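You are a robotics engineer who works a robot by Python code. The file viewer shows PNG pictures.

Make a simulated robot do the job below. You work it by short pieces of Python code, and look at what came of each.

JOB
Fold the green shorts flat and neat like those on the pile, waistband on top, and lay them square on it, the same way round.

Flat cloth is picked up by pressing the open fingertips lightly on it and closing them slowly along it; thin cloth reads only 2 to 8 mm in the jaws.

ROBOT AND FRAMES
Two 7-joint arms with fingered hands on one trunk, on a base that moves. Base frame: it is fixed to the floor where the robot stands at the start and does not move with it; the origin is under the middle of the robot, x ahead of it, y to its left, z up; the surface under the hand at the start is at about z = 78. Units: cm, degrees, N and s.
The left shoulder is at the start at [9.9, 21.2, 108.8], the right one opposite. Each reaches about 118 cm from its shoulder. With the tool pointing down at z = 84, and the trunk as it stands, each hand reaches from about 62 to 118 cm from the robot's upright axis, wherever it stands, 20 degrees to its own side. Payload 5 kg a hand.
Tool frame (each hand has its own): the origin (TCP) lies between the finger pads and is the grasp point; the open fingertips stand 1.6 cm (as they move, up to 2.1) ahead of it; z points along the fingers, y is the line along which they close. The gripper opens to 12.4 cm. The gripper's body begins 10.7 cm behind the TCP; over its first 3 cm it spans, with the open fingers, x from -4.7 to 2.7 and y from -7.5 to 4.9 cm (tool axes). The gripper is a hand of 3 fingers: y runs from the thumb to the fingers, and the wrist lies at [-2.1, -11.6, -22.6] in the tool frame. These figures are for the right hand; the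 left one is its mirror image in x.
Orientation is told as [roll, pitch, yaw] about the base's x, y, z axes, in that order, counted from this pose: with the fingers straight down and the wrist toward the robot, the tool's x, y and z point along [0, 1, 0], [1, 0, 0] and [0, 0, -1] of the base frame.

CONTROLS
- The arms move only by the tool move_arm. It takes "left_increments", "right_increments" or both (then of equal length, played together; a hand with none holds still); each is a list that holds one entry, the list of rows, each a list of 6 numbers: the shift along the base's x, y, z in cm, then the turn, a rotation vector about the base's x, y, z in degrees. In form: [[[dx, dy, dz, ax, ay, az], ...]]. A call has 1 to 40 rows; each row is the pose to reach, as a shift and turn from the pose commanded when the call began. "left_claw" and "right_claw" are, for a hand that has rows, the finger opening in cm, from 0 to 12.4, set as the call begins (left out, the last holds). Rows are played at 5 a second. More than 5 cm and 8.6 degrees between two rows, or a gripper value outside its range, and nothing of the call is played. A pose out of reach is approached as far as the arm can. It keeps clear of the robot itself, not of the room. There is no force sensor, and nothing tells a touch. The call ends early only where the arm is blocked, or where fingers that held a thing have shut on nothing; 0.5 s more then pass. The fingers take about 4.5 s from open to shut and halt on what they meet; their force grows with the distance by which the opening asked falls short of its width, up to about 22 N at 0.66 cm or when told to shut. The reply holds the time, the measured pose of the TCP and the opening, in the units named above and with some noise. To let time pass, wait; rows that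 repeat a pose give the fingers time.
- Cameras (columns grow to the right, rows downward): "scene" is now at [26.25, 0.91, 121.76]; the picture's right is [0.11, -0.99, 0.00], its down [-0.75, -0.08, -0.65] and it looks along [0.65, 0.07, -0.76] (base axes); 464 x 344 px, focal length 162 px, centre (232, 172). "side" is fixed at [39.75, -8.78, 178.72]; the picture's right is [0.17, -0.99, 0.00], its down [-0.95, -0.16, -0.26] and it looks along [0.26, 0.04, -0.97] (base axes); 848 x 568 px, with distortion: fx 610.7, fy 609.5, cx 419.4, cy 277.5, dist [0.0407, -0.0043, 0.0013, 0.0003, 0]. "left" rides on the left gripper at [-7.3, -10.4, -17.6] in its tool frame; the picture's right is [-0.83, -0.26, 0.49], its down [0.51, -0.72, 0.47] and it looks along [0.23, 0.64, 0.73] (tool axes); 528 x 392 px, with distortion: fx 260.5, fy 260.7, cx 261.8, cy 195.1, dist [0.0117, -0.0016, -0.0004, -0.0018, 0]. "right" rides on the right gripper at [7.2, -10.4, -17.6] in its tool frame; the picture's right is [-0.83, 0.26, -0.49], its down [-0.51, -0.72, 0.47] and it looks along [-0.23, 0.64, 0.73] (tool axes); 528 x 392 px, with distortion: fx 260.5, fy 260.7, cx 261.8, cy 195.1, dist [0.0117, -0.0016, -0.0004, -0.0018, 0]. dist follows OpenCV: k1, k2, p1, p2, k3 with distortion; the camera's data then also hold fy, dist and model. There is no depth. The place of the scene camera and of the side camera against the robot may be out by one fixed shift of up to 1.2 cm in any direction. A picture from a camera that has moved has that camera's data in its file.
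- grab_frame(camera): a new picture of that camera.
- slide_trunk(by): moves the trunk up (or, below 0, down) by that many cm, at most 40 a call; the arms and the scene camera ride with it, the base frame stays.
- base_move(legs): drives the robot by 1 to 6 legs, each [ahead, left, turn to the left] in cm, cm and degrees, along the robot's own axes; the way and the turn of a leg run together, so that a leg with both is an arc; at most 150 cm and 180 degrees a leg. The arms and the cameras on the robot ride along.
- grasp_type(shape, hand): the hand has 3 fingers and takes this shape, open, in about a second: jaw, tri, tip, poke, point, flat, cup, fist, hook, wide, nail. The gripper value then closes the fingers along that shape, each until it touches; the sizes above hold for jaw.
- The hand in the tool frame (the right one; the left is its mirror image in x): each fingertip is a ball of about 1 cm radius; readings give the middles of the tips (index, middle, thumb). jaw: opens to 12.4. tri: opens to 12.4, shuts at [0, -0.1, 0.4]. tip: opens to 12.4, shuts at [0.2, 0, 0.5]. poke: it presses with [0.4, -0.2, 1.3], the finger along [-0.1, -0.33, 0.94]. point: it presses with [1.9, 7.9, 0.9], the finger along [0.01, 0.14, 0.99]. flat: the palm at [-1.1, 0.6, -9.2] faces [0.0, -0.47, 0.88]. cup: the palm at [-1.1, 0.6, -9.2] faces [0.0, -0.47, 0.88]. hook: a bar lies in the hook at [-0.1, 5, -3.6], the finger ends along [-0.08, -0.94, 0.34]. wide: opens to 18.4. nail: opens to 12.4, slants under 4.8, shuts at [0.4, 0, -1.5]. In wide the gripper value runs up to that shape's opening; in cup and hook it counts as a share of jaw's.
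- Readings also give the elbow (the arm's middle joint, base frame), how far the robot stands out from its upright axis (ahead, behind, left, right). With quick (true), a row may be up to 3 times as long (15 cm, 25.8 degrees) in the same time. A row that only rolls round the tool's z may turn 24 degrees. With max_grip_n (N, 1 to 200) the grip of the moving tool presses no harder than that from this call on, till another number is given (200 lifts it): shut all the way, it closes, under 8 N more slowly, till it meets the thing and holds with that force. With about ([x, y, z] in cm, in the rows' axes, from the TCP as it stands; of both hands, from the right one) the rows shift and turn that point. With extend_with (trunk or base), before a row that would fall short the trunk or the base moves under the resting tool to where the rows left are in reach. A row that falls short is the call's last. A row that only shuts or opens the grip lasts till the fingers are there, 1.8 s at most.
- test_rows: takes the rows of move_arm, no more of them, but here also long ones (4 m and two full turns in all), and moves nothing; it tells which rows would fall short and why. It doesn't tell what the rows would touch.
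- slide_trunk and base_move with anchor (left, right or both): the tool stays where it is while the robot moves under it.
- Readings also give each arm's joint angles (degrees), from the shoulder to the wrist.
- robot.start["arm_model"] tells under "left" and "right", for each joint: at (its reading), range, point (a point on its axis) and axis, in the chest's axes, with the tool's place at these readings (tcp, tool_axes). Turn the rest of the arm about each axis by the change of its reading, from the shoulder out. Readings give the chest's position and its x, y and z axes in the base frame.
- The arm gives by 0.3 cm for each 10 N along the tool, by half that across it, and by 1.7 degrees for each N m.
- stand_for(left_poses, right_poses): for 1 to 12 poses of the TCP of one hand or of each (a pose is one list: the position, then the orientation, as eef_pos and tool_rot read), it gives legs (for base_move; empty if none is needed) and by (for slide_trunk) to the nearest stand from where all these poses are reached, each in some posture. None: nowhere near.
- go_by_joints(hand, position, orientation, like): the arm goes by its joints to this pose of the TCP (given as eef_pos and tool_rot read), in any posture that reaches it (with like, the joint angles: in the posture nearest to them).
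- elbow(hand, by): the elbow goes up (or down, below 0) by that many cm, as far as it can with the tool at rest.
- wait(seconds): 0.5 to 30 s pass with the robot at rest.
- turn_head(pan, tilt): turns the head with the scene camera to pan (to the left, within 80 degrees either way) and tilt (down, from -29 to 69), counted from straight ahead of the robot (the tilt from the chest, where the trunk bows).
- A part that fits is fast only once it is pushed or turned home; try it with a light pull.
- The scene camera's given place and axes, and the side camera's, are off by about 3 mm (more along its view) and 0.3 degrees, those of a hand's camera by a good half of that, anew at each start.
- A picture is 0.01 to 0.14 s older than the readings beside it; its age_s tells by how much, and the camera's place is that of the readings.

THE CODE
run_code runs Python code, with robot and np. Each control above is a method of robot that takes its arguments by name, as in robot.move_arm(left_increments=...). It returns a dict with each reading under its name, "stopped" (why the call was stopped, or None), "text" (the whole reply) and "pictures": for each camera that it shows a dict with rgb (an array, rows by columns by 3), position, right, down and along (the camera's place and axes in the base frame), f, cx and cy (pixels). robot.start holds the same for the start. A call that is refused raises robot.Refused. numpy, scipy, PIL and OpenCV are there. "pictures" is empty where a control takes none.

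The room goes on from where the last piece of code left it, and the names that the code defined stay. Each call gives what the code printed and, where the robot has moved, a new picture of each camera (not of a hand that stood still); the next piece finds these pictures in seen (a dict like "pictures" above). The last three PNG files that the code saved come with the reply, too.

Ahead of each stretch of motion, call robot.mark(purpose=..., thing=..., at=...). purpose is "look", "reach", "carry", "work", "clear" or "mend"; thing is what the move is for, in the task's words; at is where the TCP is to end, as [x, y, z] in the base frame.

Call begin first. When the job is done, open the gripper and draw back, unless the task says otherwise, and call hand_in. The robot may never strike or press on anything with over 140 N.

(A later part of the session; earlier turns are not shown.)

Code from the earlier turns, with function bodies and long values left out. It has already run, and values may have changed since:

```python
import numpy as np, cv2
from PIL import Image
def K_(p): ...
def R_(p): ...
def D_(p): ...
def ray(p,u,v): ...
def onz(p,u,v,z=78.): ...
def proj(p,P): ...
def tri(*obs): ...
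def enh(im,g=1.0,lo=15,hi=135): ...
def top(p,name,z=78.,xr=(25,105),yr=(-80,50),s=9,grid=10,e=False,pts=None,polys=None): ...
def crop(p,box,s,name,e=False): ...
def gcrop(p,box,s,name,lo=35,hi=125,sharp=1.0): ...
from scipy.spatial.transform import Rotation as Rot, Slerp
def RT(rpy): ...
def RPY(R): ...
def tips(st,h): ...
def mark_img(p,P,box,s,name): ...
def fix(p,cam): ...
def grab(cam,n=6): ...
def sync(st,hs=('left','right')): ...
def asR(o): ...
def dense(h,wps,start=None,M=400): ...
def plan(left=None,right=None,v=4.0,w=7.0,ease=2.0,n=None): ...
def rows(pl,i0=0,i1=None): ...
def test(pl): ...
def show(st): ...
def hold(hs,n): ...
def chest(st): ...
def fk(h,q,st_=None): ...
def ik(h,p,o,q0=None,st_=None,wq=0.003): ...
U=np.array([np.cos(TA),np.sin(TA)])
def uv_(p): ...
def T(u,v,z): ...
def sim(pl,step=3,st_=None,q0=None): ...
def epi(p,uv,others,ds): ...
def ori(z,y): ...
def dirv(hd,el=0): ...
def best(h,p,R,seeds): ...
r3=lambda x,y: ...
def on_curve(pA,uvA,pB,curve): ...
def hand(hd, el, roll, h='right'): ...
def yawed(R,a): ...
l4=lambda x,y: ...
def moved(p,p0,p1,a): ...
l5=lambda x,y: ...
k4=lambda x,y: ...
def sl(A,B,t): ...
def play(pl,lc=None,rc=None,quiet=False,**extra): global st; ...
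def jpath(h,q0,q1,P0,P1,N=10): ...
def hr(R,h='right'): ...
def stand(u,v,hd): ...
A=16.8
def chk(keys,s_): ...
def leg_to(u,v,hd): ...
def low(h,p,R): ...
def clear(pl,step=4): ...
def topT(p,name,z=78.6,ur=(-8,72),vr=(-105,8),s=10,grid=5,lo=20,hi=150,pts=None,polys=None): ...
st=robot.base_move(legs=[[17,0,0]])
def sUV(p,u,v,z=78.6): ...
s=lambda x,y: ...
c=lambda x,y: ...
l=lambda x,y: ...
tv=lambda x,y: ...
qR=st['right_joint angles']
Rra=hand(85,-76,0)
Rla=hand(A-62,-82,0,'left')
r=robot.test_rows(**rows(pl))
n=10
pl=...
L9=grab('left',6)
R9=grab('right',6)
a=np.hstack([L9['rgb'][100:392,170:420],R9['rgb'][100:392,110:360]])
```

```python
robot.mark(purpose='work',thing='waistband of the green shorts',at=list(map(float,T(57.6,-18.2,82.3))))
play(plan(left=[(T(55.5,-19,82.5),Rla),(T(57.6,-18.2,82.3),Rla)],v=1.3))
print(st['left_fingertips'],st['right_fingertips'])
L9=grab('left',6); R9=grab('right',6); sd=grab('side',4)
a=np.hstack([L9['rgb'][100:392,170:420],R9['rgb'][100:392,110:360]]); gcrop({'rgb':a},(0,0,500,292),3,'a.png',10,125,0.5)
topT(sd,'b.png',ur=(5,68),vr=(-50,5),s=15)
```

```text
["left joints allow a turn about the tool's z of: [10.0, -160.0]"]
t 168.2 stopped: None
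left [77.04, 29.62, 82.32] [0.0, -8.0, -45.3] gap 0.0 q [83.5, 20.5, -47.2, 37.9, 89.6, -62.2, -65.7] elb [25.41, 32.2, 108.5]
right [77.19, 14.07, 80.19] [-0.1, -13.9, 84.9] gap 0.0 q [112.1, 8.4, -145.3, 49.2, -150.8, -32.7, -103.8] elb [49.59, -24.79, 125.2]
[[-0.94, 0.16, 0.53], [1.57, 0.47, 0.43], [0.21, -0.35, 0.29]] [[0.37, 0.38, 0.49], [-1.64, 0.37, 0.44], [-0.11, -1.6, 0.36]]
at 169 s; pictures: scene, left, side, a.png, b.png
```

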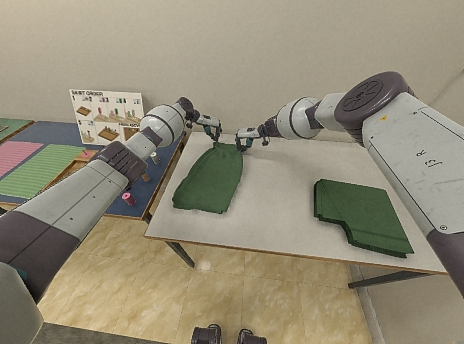

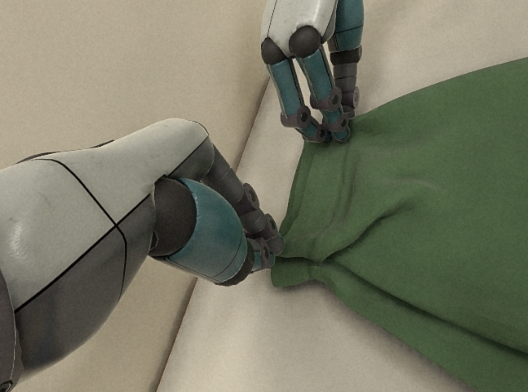

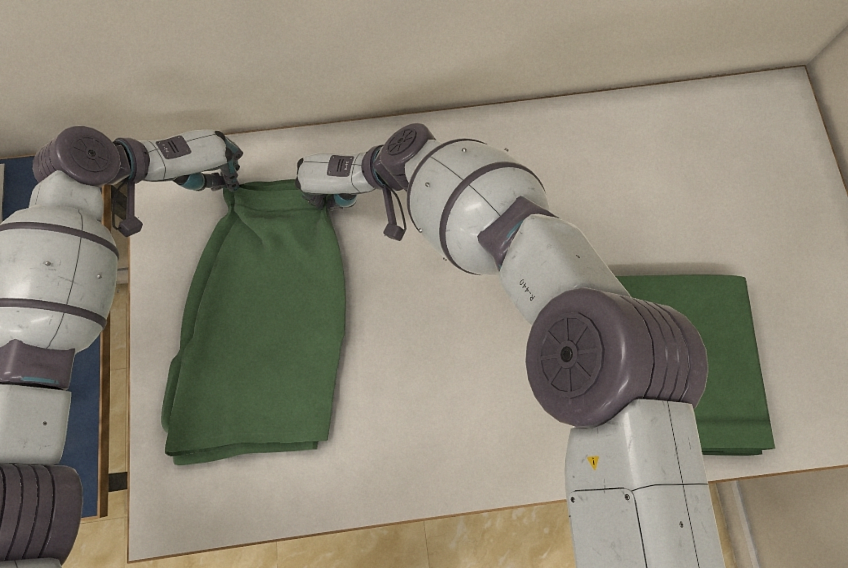

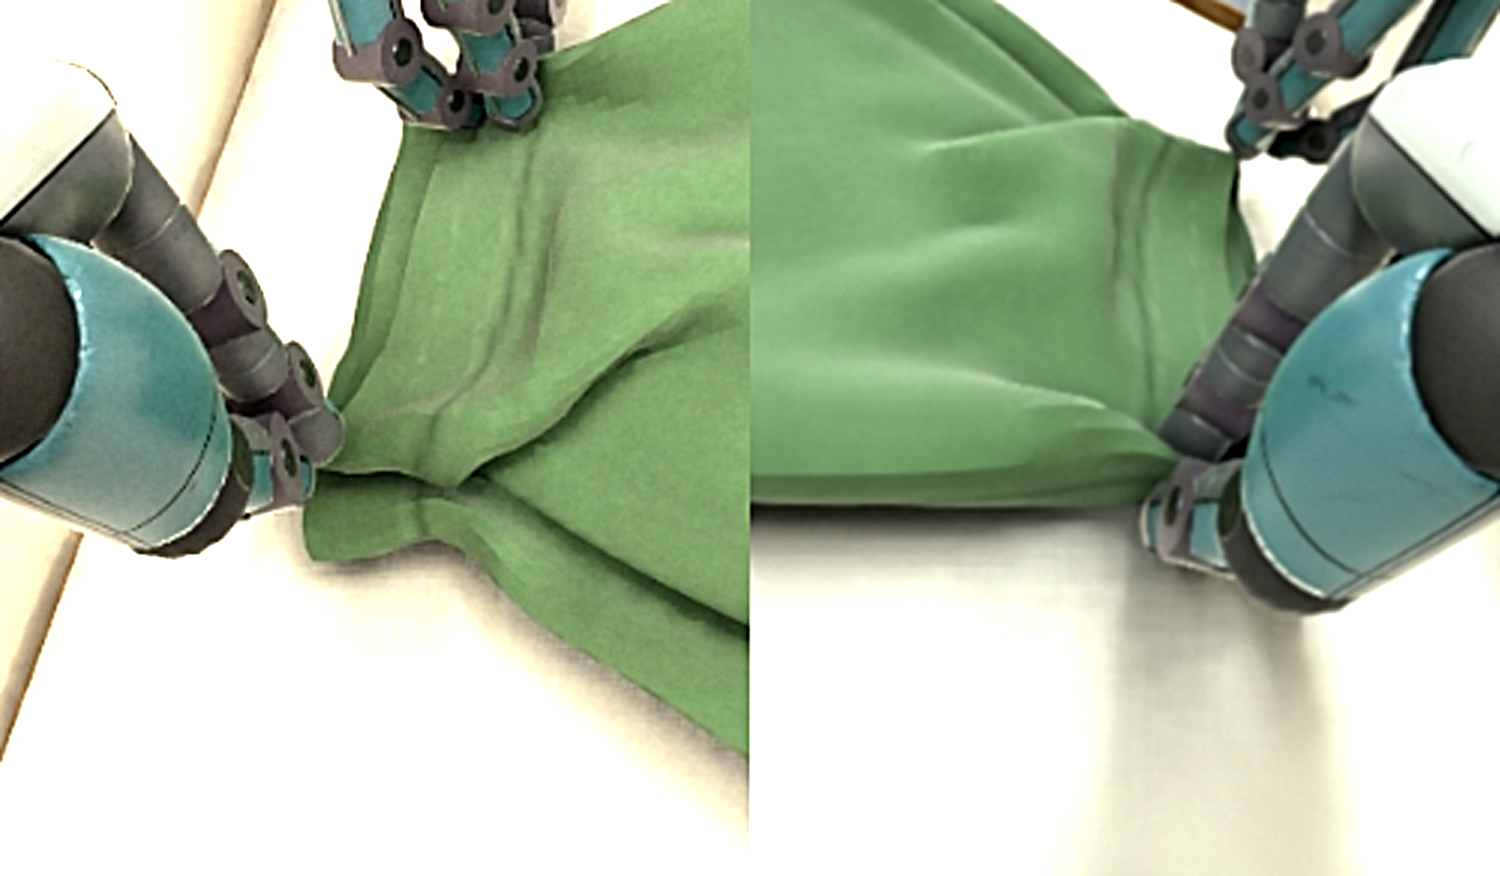

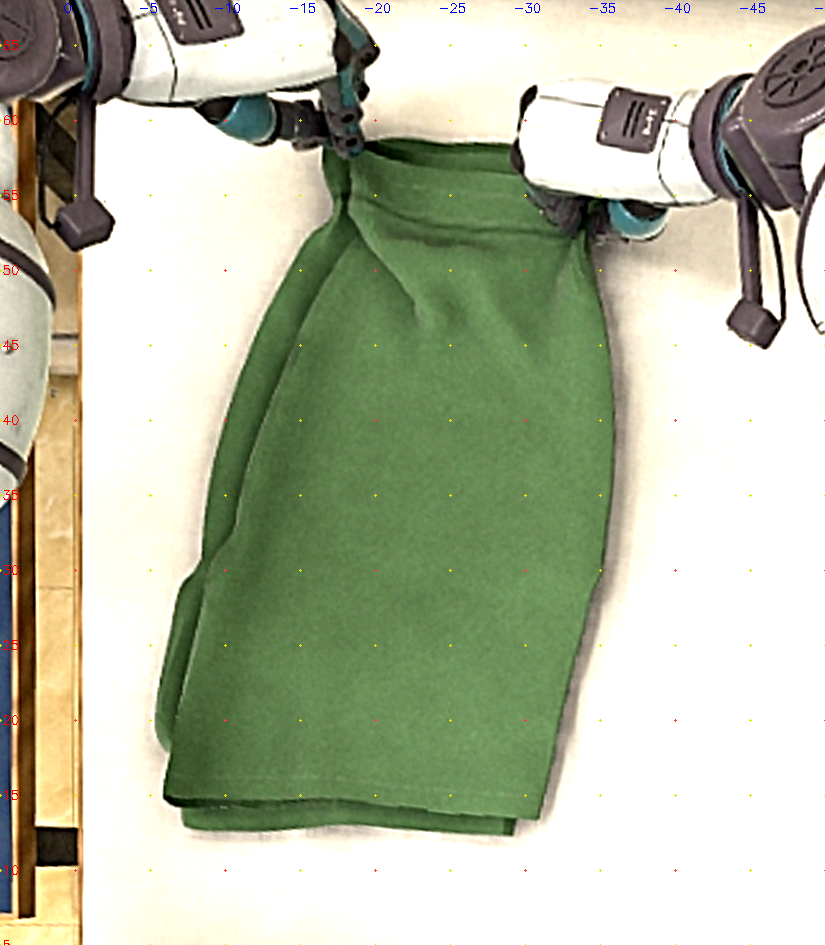

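```python
robot.mark(purpose='mend',thing='waistband of the green shorts',at=list(map(float,T(56.8,-19.4,79.95))))
pl=plan(left=[(T(56.8,-19,84),Rla),(T(54.2,-21,83.3),Rla),(T(53.9,-21.2,79.95),Rla)],v=1.8)
p2=plan(left=[(T(56.8,-19.5,79.95),Rla)],v=0.7,ease=1) if False else None
play(pl,quiet=True); print(st['left_eef_pos'])
play(plan(left=[(T(56.8,-19.5,79.95),Rla)],v=0.8,ease=1.5))
L9=grab('left',6); R9=grab('right',6); sd=grab('side',4)
a=np.hstack([L9['rgb'][100:392,170:420],R9['rgb'][100:392,110:360]]); gcrop({'rgb':a},(0,0,500,292),3,'a.png',10,125,0.5)
topT(sd,'b.png',ur=(5,68),vr=(-50,5),s=15)
```

```text
["left joints allow a turn about the tool's z of: [30.0, -170.0]"]
[74.38, 25.68, 80.05]
["left joints allow a turn about the tool's z of: [10.0, -160.0]"]
t 172.5 stopped: None
left [76.58, 28.05, 80.07] [0.0, -8.1, -45.3] gap 0.0 q [81.8, 20.3, -47.9, 39.2, 89.7, -60.4, -65.3] elb [24.91, 31.92, 107.21]
right [77.19, 14.09, 80.19] [-0.1, -14.0, 84.9] gap 0.0 q [112.0, 8.4, -145.2, 49.2, -150.8, -32.8, -103.9] elb [49.6, -24.81, 125.1]
at 172 s; pictures: scene, left, side, a.png, b.png
```

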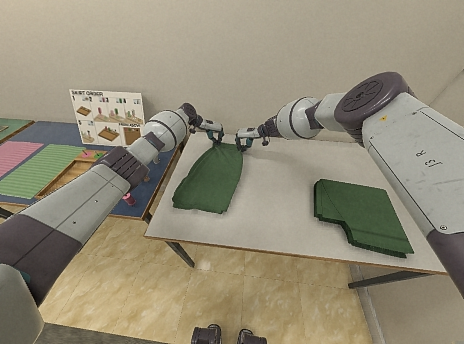

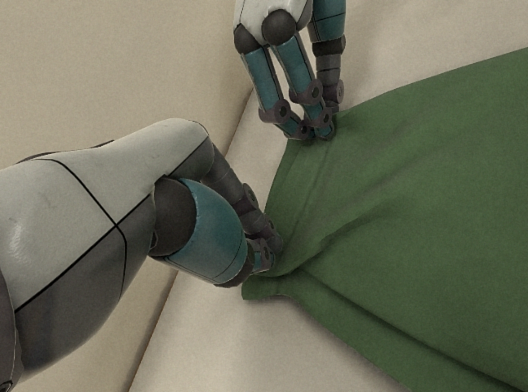

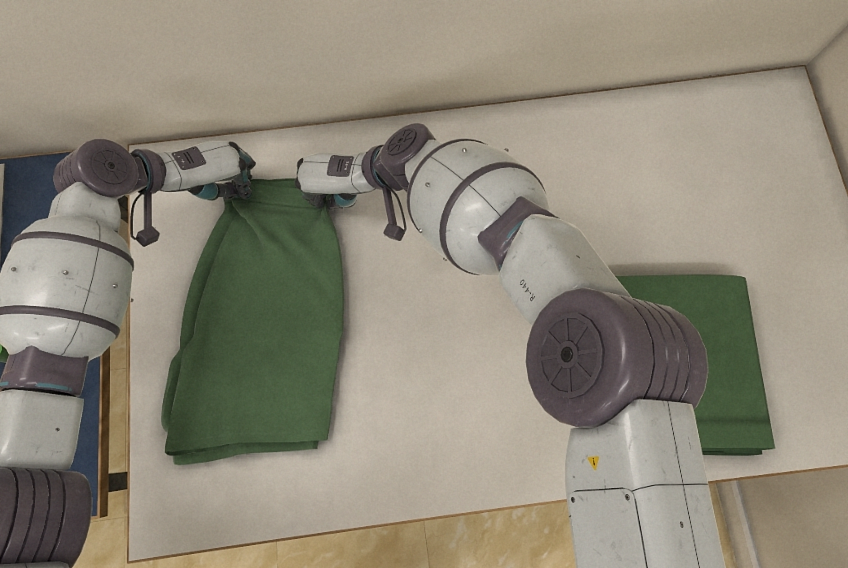

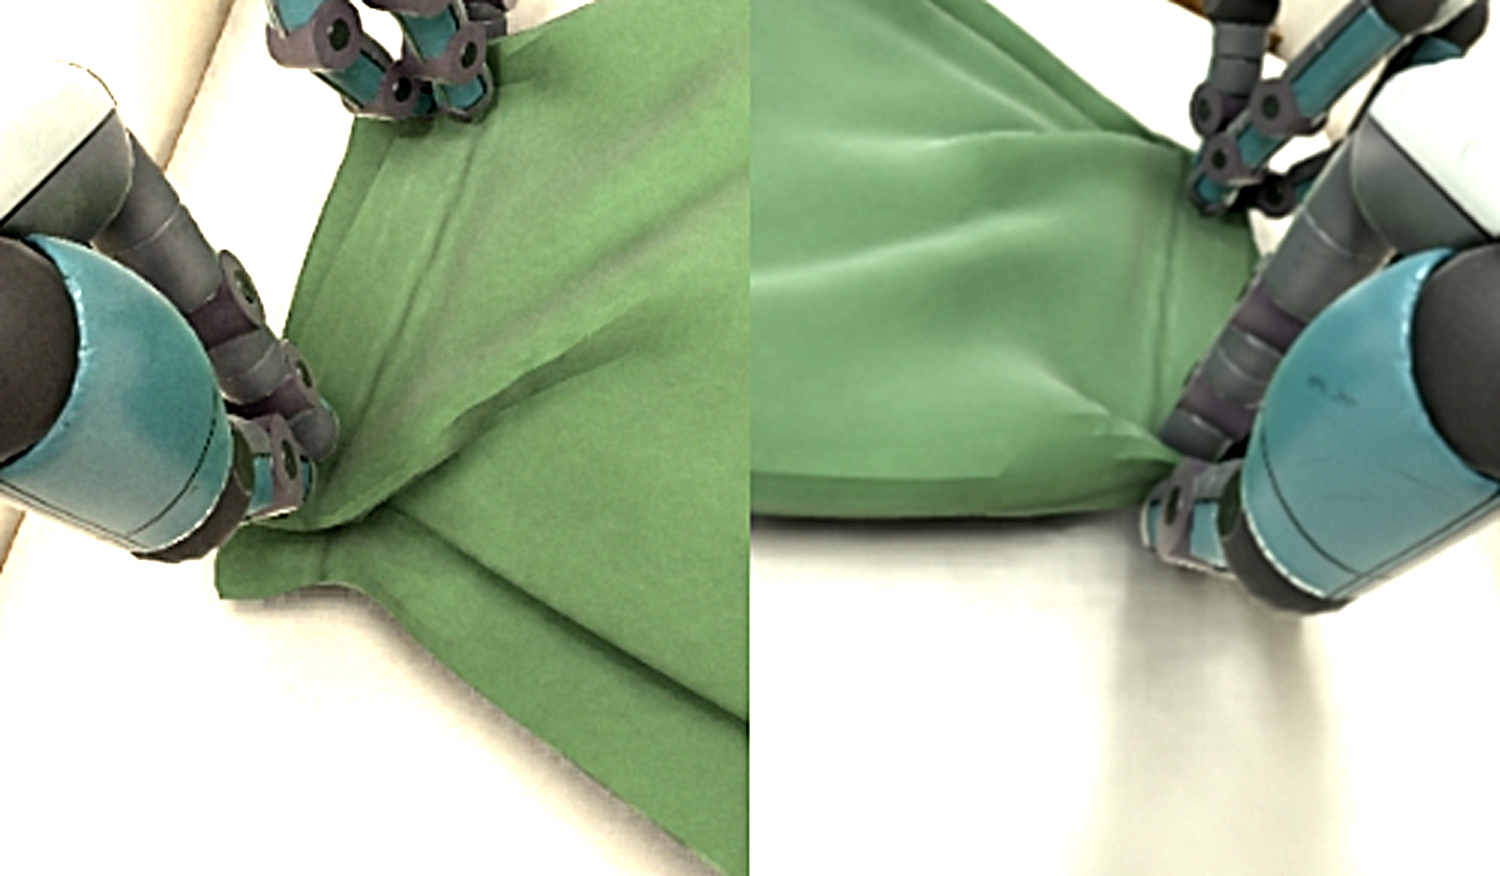

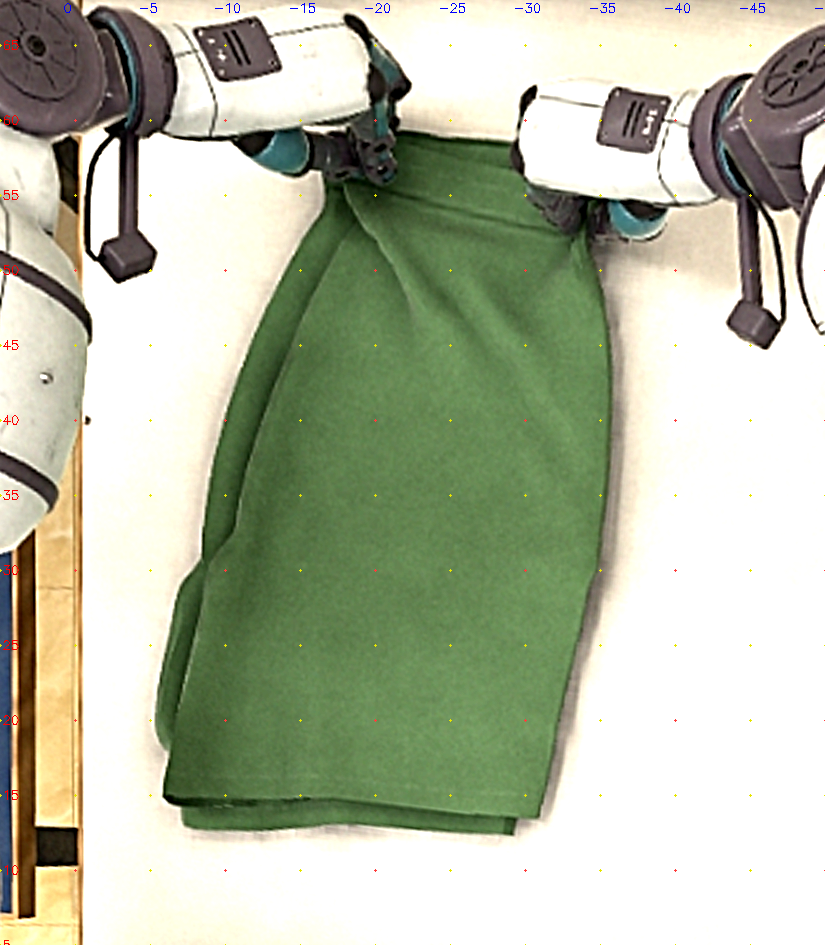

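```python
Rlb=RT([0,0,A-15])
pl=plan(left=[(T(56.8,-19.3,84),Rla),(T(56.5,-20,88.5),RT([0,-3,A-40])),(T(56,-22,91),Rlb)],right=[(T(53.3,-33.2,80.6),Rra),(T(53,-32.8,84),Rra),(T(52.5,-32.2,87),Rra)],v=2.5,w=6.5)
r=robot.test_rows(**rows(pl)); print(r['text'])
robot.mark(purpose='reach',thing='waistband of the green shorts',at=list(map(float,T(56,-23,82))))
play({h:L[:3] for h,L in pl.items()},quiet=True) if False else None
play(pl,lc=6)
L9=grab('left',8); R9=grab('right',8); sd=grab('side',4); sc=grab('scene',8)
a=np.hstack([L9['rgb'][100:392,200:500],R9['rgb'][100:392,100:360]]); gcrop({'rgb':a},(0,0,560,292),2.7,'a.png',10,125,0.5)
topT(sd,'b.png',ur=(5,68),vr=(-50,5),s=15)
```

```text
every row is in reach
left fingertips at the last pose, as now bent (base frame): [[77.0, 24.8, 90.5], [76.9, 27.2, 90.6], [76.2, 25.8, 90.7]]
right fingertips at the last pose, as now bent (base frame): [[75.8, 15.3, 86.6], [77.8, 15.2, 86.5], [76.2, 13.3, 86.2]]
["left joints allow a turn about the tool's z of: [70.0, -110.0]", "right joints allow a turn about the tool's z of: [110.0, -30.0]"]
t 175.2 stopped: None
left [76.65, 25.59, 90.98] [0.1, 0.1, 1.8] gap 5.76 q [85.0, 28.5, -59.2, 71.0, 48.8, -61.9, 21.4] elb [22.0, 37.31, 110.09]
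right [76.19, 14.79, 86.97] [0.0, -14.0, 84.9] gap 0.0 q [119.8, 10.0, -145.8, 58.2, -150.7, -30.1, -101.6] elb [49.9, -26.12, 131.7]
at 175 s; pictures: scene, right, left, side, a.png, b.png
```

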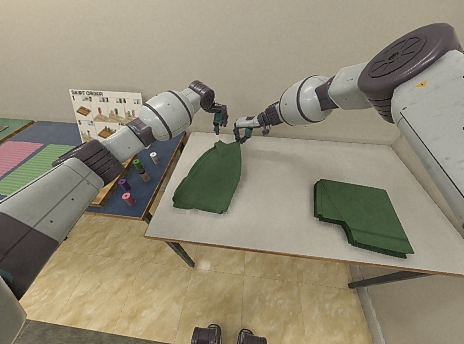

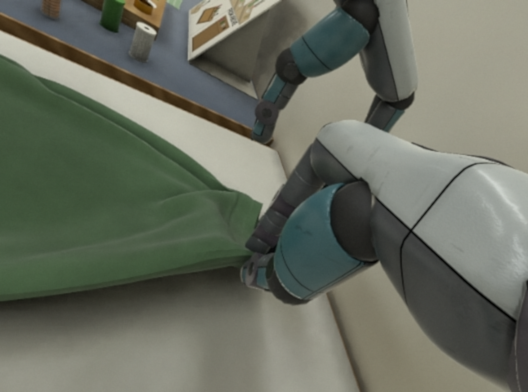

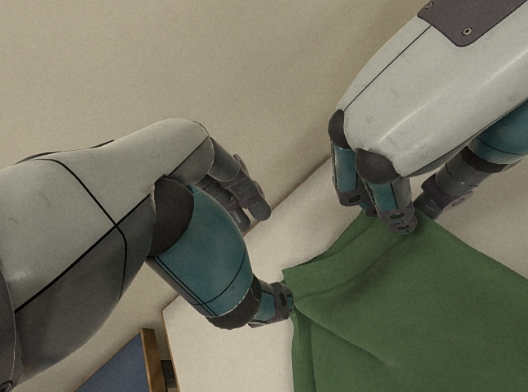

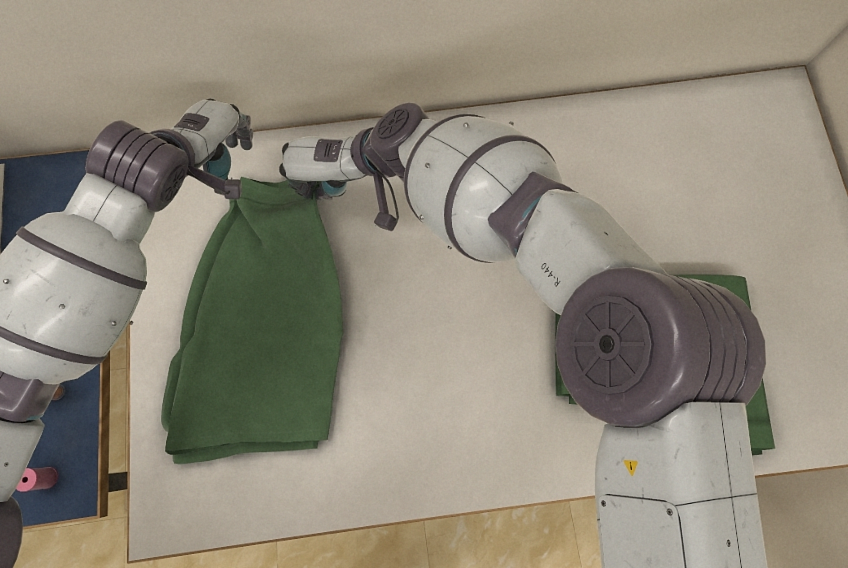

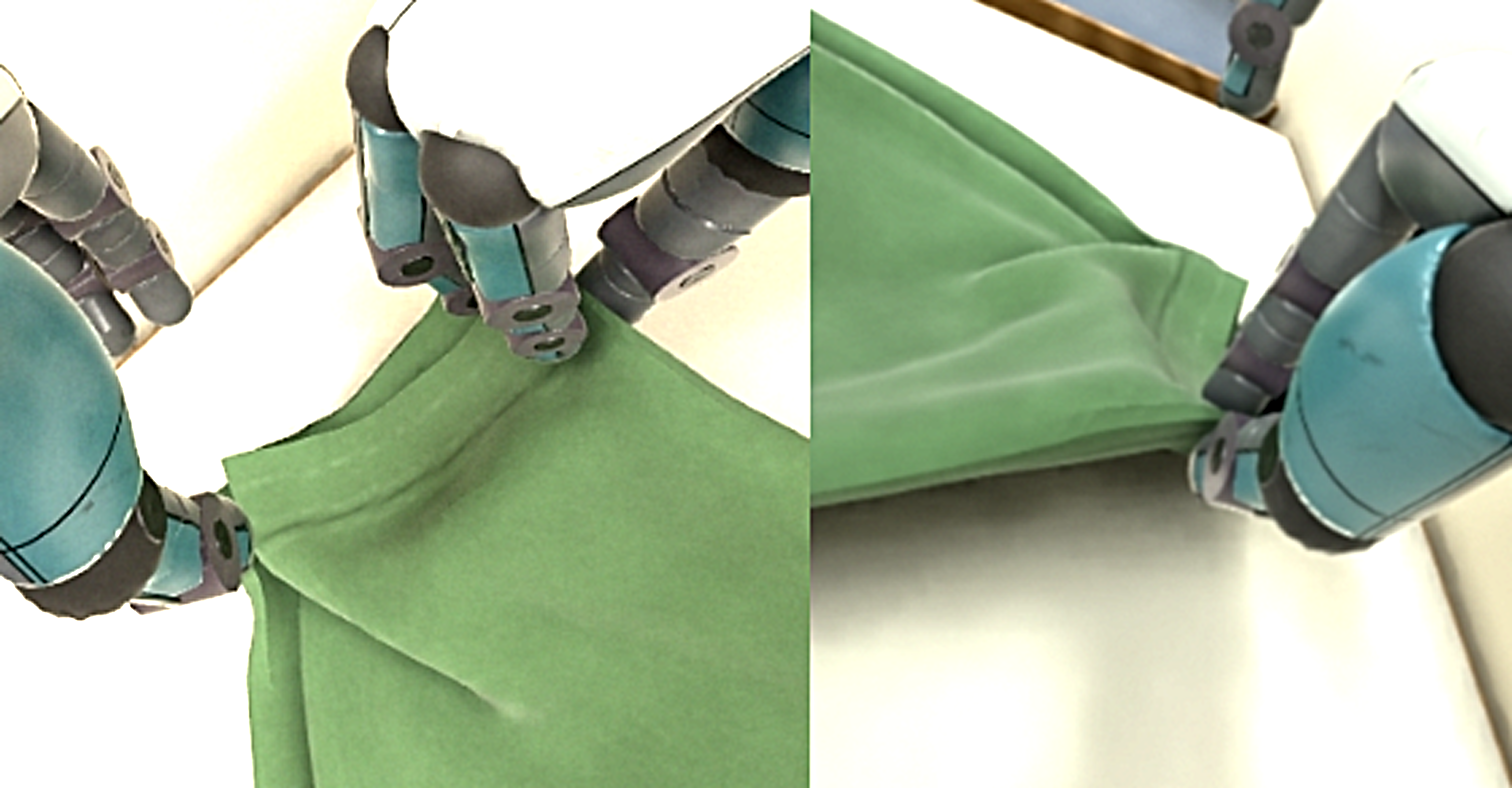

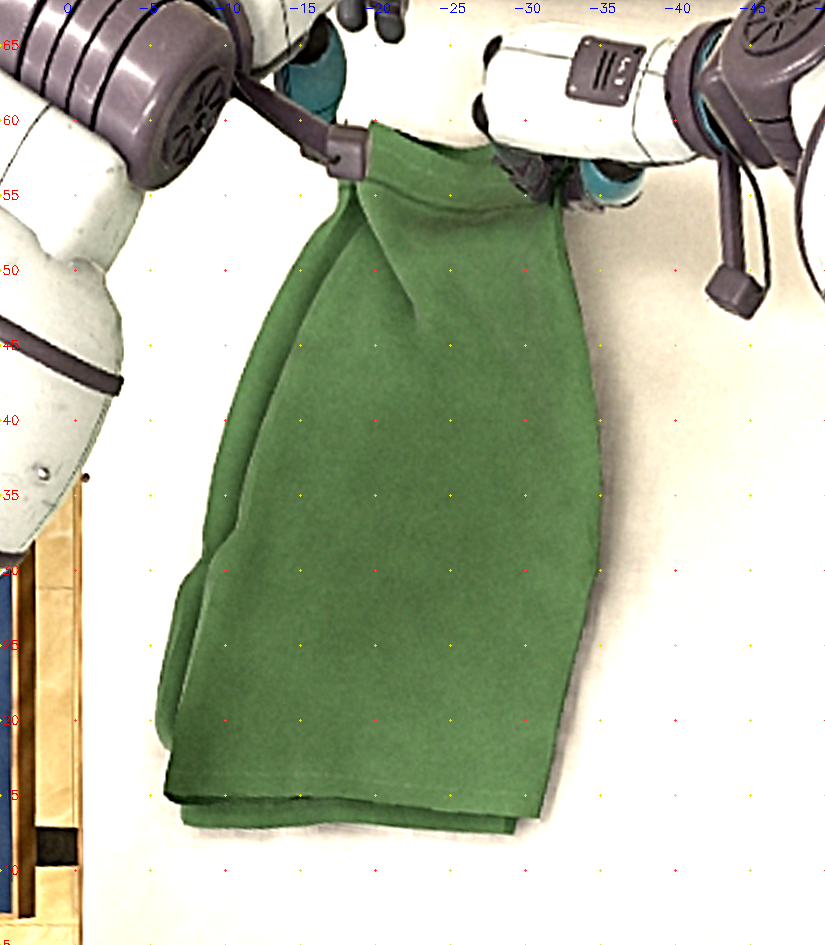

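```python
def TR(rpy): return yawed(RT(rpy),A)      # orientation in the table's axes
Rlc=TR([-25,20,0]); print(np.round(Rot.from_euler('z',-A,degrees=True).as_matrix()@Rlc,2))
pl=plan(left=[(T(55,-21,90.5),Rlc)],right=[(T(52,-30.8,90.7),Rra)],v=2,w=6.5)
sim(pl,10); r=robot.test_rows(**rows(pl)); print(r['text'])
print(best('left',T(54.3,-24.5,82),Rlc,[st['left_joint angles']]))
if 'every row' in r['text']:
    play(pl,lc=8.5)
    L9=grab('left',8); R9=grab('right',8); sd=grab('side',4); sc=grab('scene',12)
    a=np.hstack([L9['rgb'][100:392,200:500],R9['rgb'][100:392,100:360]]); gcrop({'rgb':a},(0,0,560,292),2.7,'a.png',10,125,0.5)
    topT(sd,'b.png',ur=(35,68),vr=(-45,-5),s=25)
    gcrop(sc,(195,110,265,175),15,'c.png',15,135,0.5)
```

```text
[[-0.14  0.94 -0.31]
 [ 0.91 -0.   -0.42]
 [-0.4  -0.34 -0.85]]
left 0 [77. 26. 91.] [-1.  1.  3.] q [ 85.  29. -60.  71.  50. -62.  22.] err 0.0 0.0 elb [ 22.  37. 110.] wr [ 65.  28. 114.]
left 7 [75. 26. 90.] [-25.  20.  17.] q [ 86.  26. -53.  56.  69. -71.  31.] err 0.0 0.0 elb [ 24.  36. 111.] wr [ 68.  36. 113.]
right 0 [76. 15. 87.] [  0. -14.  85.] q [ 120.   10. -145.   58. -152.  -30. -101.] err 0.0 0.0 elb [ 50. -26. 132.] wr [ 77.  -2. 106.]
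right 7 [75. 16. 91.] [  0. -14.  85.] q [ 124.   10. -145.   62. -152.  -29.  -99.] err 0.0 0.0 elb [ 50. -26. 135.] wr [ 76.  -1. 110.]
every row is in reach
left fingertips at the last pose, as now bent (base frame): [[79.1, 26.4, 89.0], [78.3, 28.3, 88.1], [71.6, 25.0, 91.6]]
right fingertips at the last pose, as now bent (base frame): [[75.0, 16.5, 90.3], [76.9, 16.4, 90.2], [75.3, 14.5, 89.9]]
q[81, 22, -52, 52, 65, -65, 30] elb[24, 32, 107] wr[68, 32, 104]
["left joints allow a turn about the tool's z of: [50.0, -70.0]", "right joints allow a turn about the tool's z of: [160.0, -40.0]"]
t 177.1 stopped: None
left [75.4, 26.15, 90.45] [-25.3, 20.0, 16.6] gap 8.12 q [84.7, 24.6, -49.1, 55.5, 66.5, -72.0, 30.0] elb [23.9, 34.97, 109.8]
right [75.27, 16.0, 90.63] [0.0, -14.0, 84.9] gap 0.0 q [123.7, 9.7, -146.2, 61.8, -150.5, -28.9, -99.6] elb [49.5, -25.99, 134.9]
at 177 s; pictures: scene, right, left, side, a.png, b.png, c.png
```

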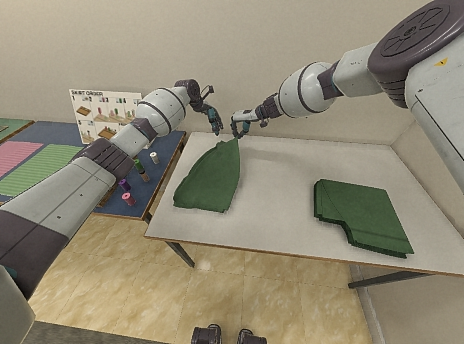

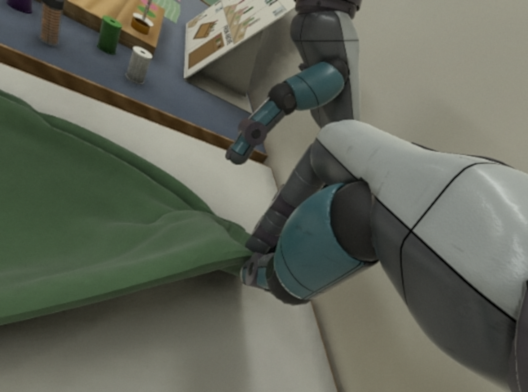

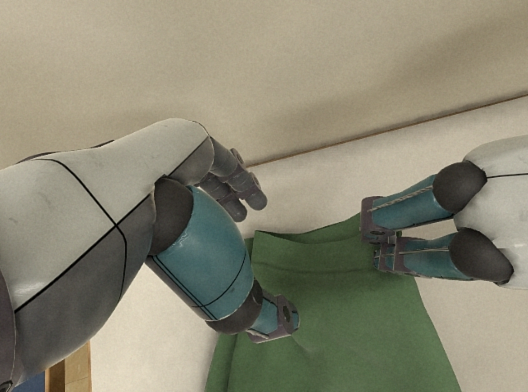

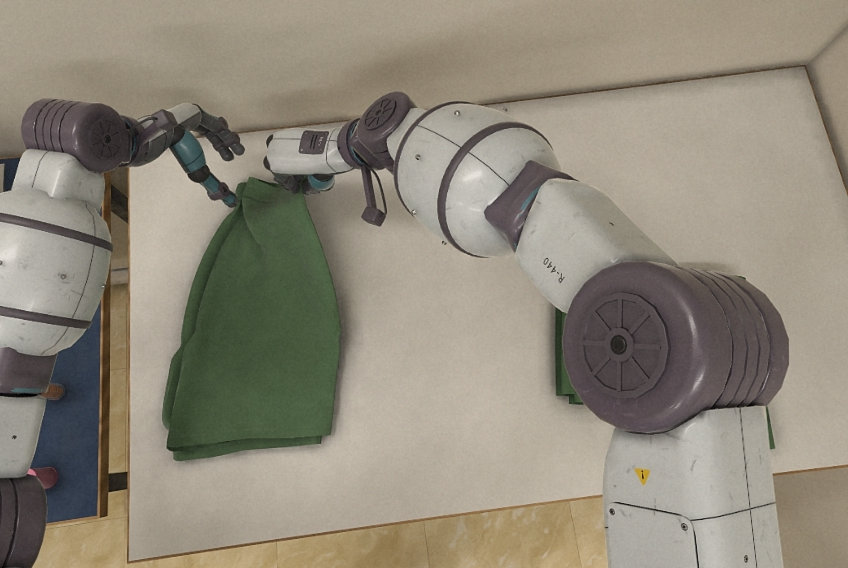

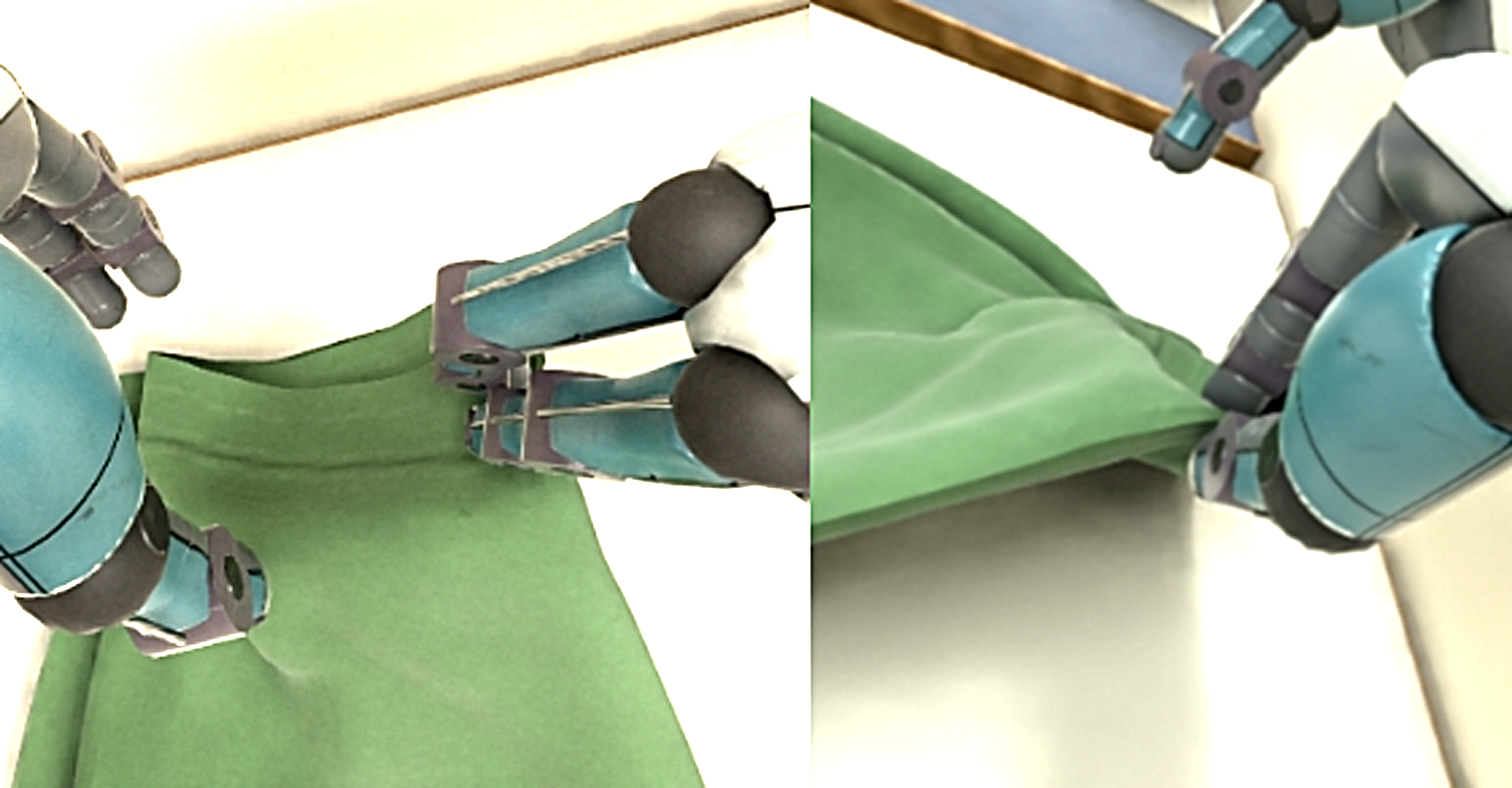

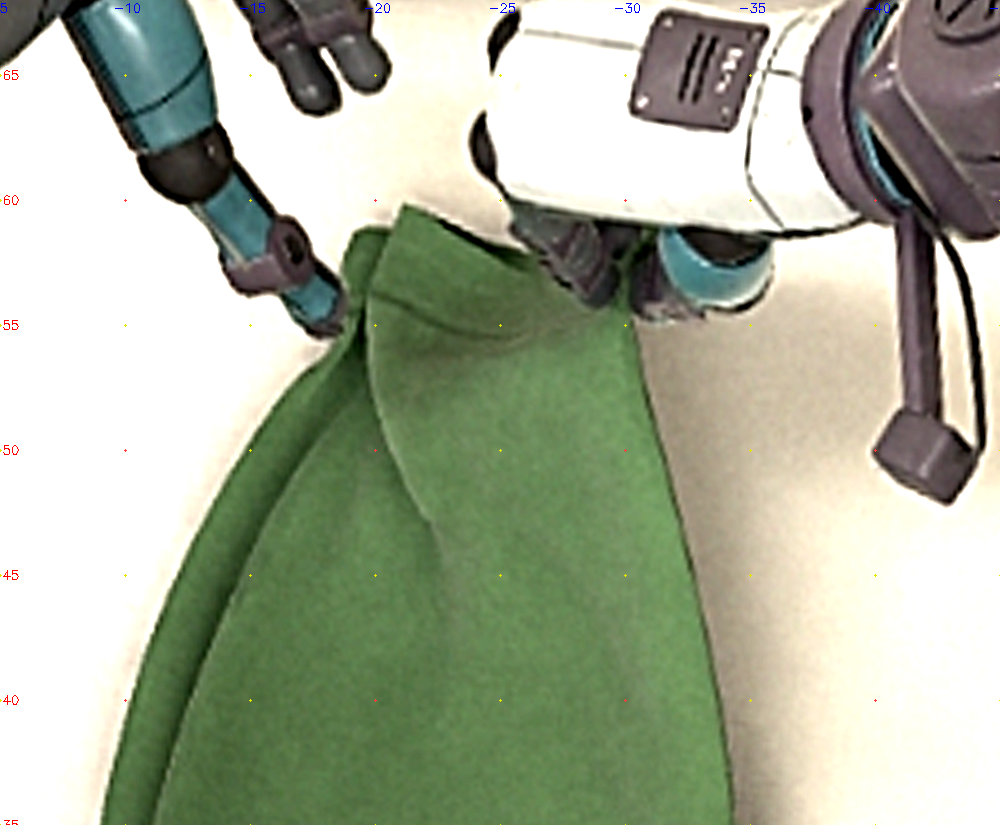

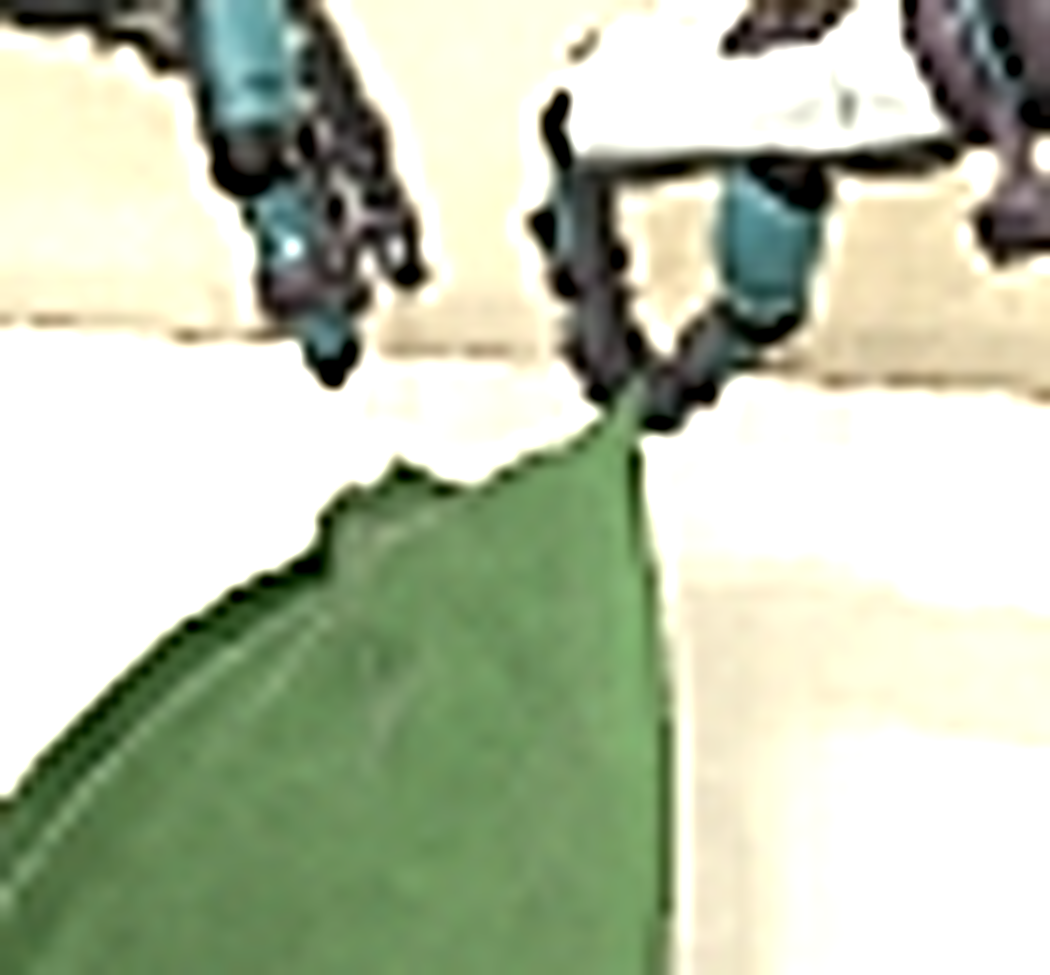

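```python
l=lambda x,y:(200+x/2.7-.5,100+y/2.7-.5); r=lambda x,y:(100+(x-810)/2.7-.5,100+y/2.7-.5); tv=lambda x,y:sUV(sd,68-y/25,-5-x/25); c=lambda x,y:(195+x/15-.5,110+y/15-.5)
def pr(k,X,e=''): print(k,uv_(X).round(1),round(float(X[2]),1),e)
pr('topcorner',*tri((L9,*l(148,352)),(sd,*tv(403,205)),(sc,*c(402,462))))
pr('lineend',*tri((L9,*l(140,435)),(sd,*tv(370,297))))
line_sd=[tv(370,297),tv(440,322),tv(490,337),tv(540,328),tv(590,313)]
def on_curve2(pA,uvA,pB,curve,t0=15,t1=50):
    d=ray(pA,*uvA); ts=np.arange(t0,t1,.05); X=pA['position']+ts[:,None]*d; q=proj(pB,X)
    c_=np.array(curve); cc=np.vstack([np.linspace(c_[i],c_[i+1],100) for i in range(len(c_)-1)])
    D=np.linalg.norm(q[:,None]-cc[None],axis=2).min(1); i=D.argmin(); return X[i],D[i].round(1)
for q in [(220,455),(290,466),(350,464),(420,460)]: pr('line',*on_curve2(L9,l(*q),sd,line_sd))
for q in [(220,375),(290,388)]: pr('edge',*on_curve2(L9,l(*q),sd,[tv(403,205),tv(470,245),tv(530,268)]))
pr('touch',onz(R9,*r(1130,461),78.3)); pr('touch2',onz(R9,*r(1188,474),78.3))
for q in [(270,360),(330,345),(390,326),(432,305)]:
    d=ray(L9,*l(*q)); print(q,[(uv_(onz(L9,*l(*q),z)).round(1).tolist(),z) for z in (79,81,83,85,87)])
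print(uv_(L9['position']),L9['position'][2],uv_(R9['position']),R9['position'][2])
gcrop(R9,(170,190,290,300),9,'a.png',10,110,0.6)
```

```text
topcorner [ 59.1 -21.4] 80.8 [0.22, 0.38, 0.19]
lineend [ 56.1 -19.9] 78.8 [0.04, 0.04]
line [ 54.  -22.9] 81.4 0.0
line [ 52.7 -25.3] 82.8 0.0
line [ 52.1 -27.2] 84.7 0.0
line [ 51.5 -29. ] 86.8 0.1
edge [ 57.4 -24.1] 80.5 0.0
edge [ 55.7 -26.5] 82.3 0.0
touch [ 54.7 -25.9] 78.3 
touch2 [ 57.7 -26.2] 78.3 
(270, 360) [([57.7, -26.8], 79), ([57.3, -26.4], 81), ([57.0, -25.9], 83), ([56.6, -25.5], 85), ([56.3, -25.1], 87)]
(330, 345) [([57.5, -29.8], 79), ([57.2, -29.2], 81), ([56.9, -28.6], 83), ([56.5, -28.0], 85), ([56.2, -27.4], 87)]
(390, 326) [([57.6, -32.9], 79), ([57.3, -32.1], 81), ([56.9, -31.3], 83), ([56.6, -30.6], 85), ([56.2, -29.8], 87)]
(432, 305) [([58.0, -35.3], 79), ([57.6, -34.4], 81), ([57.3, -33.5], 83), ([56.9, -32.5], 85), ([56.5, -31.6], 87)]
[ 51.88497002 -19.92689605] 111.99 [ 40.03156083 -41.33457436] 105.25
at 177 s; pictures: a.png
```

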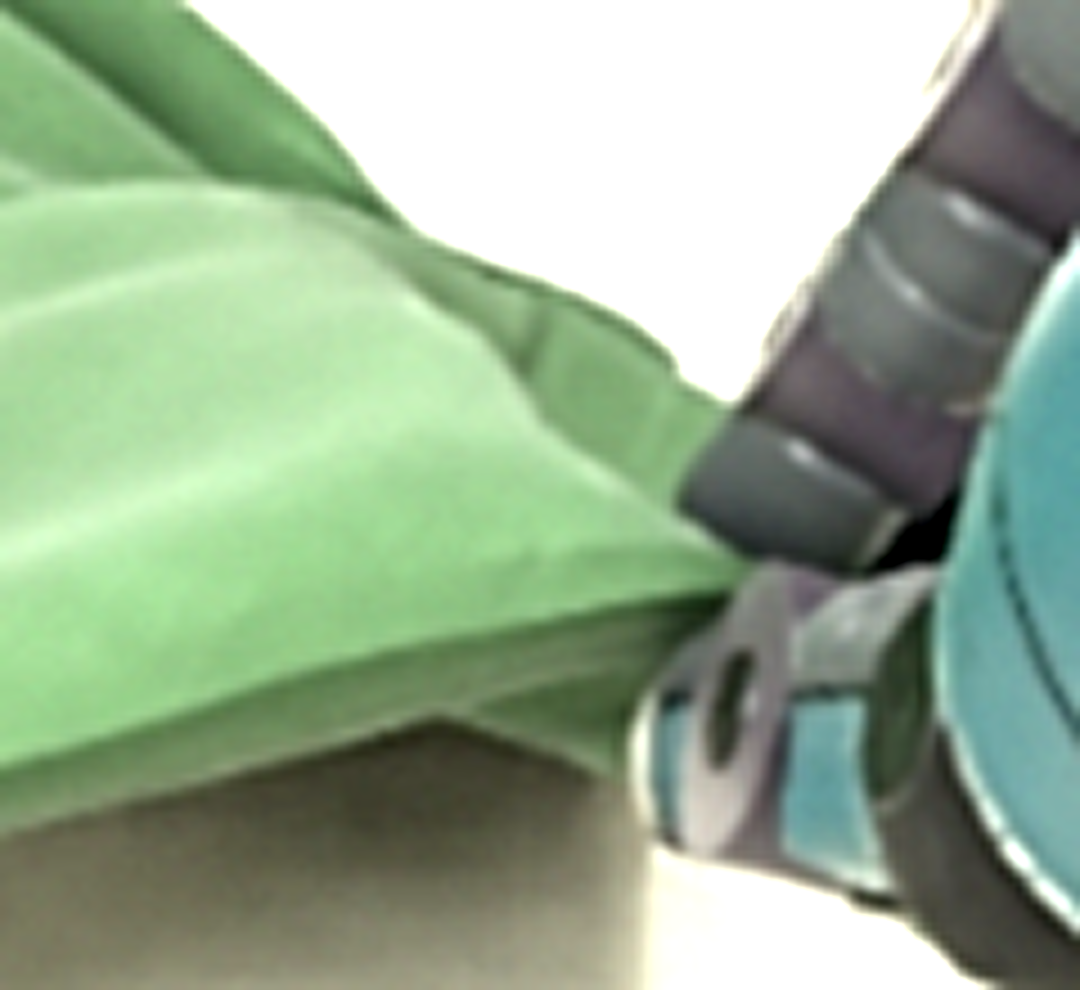

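```python
RzA=Rot.from_euler('z',A,degrees=True).as_matrix()
def oriT(z,y): return RzA@ori(z,y)
Rld=oriT([-.48,-.52,-.70],[.83,-.5,-.24])
Pg=T(53.9,-27.4,82.1)
ft=np.array([[-0.8,5.1,.5],[1.55,5.1,.5],[0,-5.1,.35]])
X=Pg+ft@Rld.T; print(uv_(X).round(1),X[:,2].round(1))
print(best('left',Pg,Rld,[st['left_joint angles']]), best('left',Pg-7*Rld[:,2],Rld,[st['left_joint angles']]))
pl=plan(left=[(Pg-6*Rld[:,2]+np.r_[U*.6,0],Rld),(Pg-2*Rld[:,2]+np.r_[U*.8,0],Rld),(Pg,Rld)],v=1.6,w=5)
r_=robot.test_rows(**rows(pl)); print(r_['text'])
print([uv_(Pg+Rld@np.array(q)).round(1) for q in ([0,7.5,-4],[0,7,-8],[0,5,-12],[2.1,-11.6,-22.6])])
```

```text
[[ 57.8 -30.7]
 [ 58.3 -29.1]
 [ 49.4 -25.1]] [81.2 79.6 83. ]
q[90, 7, -36, 11, 85, -73, -24] elb[32, 23, 113] wr[72, 38, 99] no(1.4,2.5)
left hand would fall short: row 7, 8, 9, 10, 11, 12, 13 (row 7: the arm is stretched; short by 1.2 cm and 6.0 degrees; the last pose is in reach with the trunk moved by -5.0 cm; with extend_with the robot looks for a place from which the rows are in reach)
left fingertips at the last pose, as now bent (base frame): [[80.9, 17.7, 81.1], [81.0, 19.4, 79.6], [71.0, 20.8, 83.0]]
[array([ 62.2, -29. ]), array([ 63.7, -26.6]), array([ 63.9, -23.6]), array([55.5, -8.5])]
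at 177 s; pictures: scene, side
```

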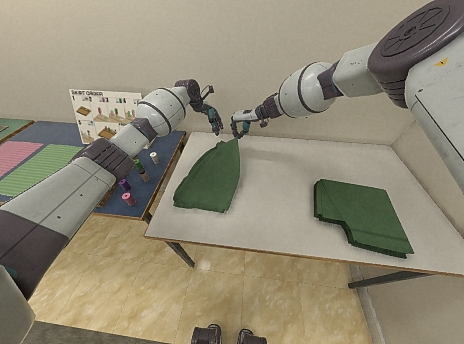

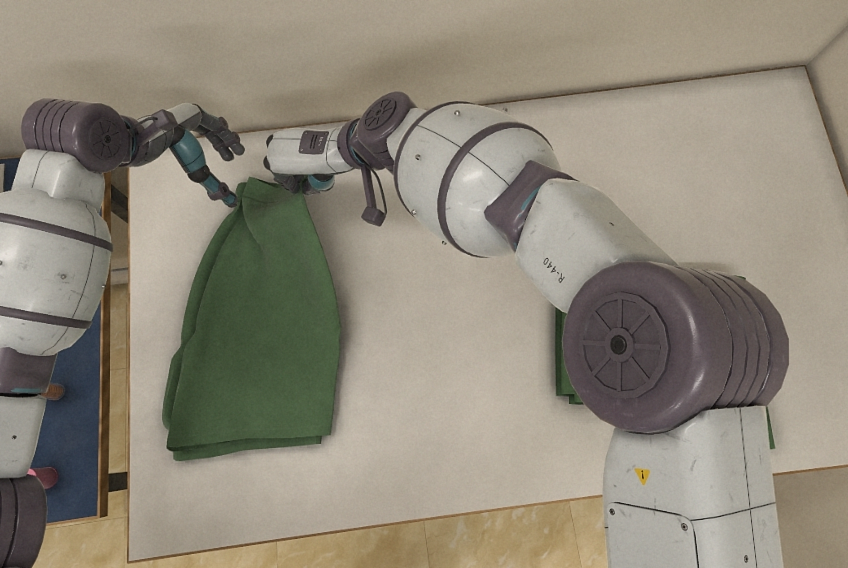

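```python
import inspect
pS=grab('side'); pC=grab('scene'); pL=grab('left'); pR=grab('right')
topT(pS,'a.png',z=78.6,ur=(-5,72),vr=(-105,8),s=9)
im=np.concatenate([pL['rgb'],pR['rgb']],1); Image.fromarray(im).resize((im.shape[1]*3//2,im.shape[0]*3//2),Image.BICUBIC).save('b.png')
Image.fromarray(pC['rgb']).resize((464*3,344*3),Image.BICUBIC).save('c.png')
```

```text
at 177 s; pictures: a.png, b.png, c.png
```

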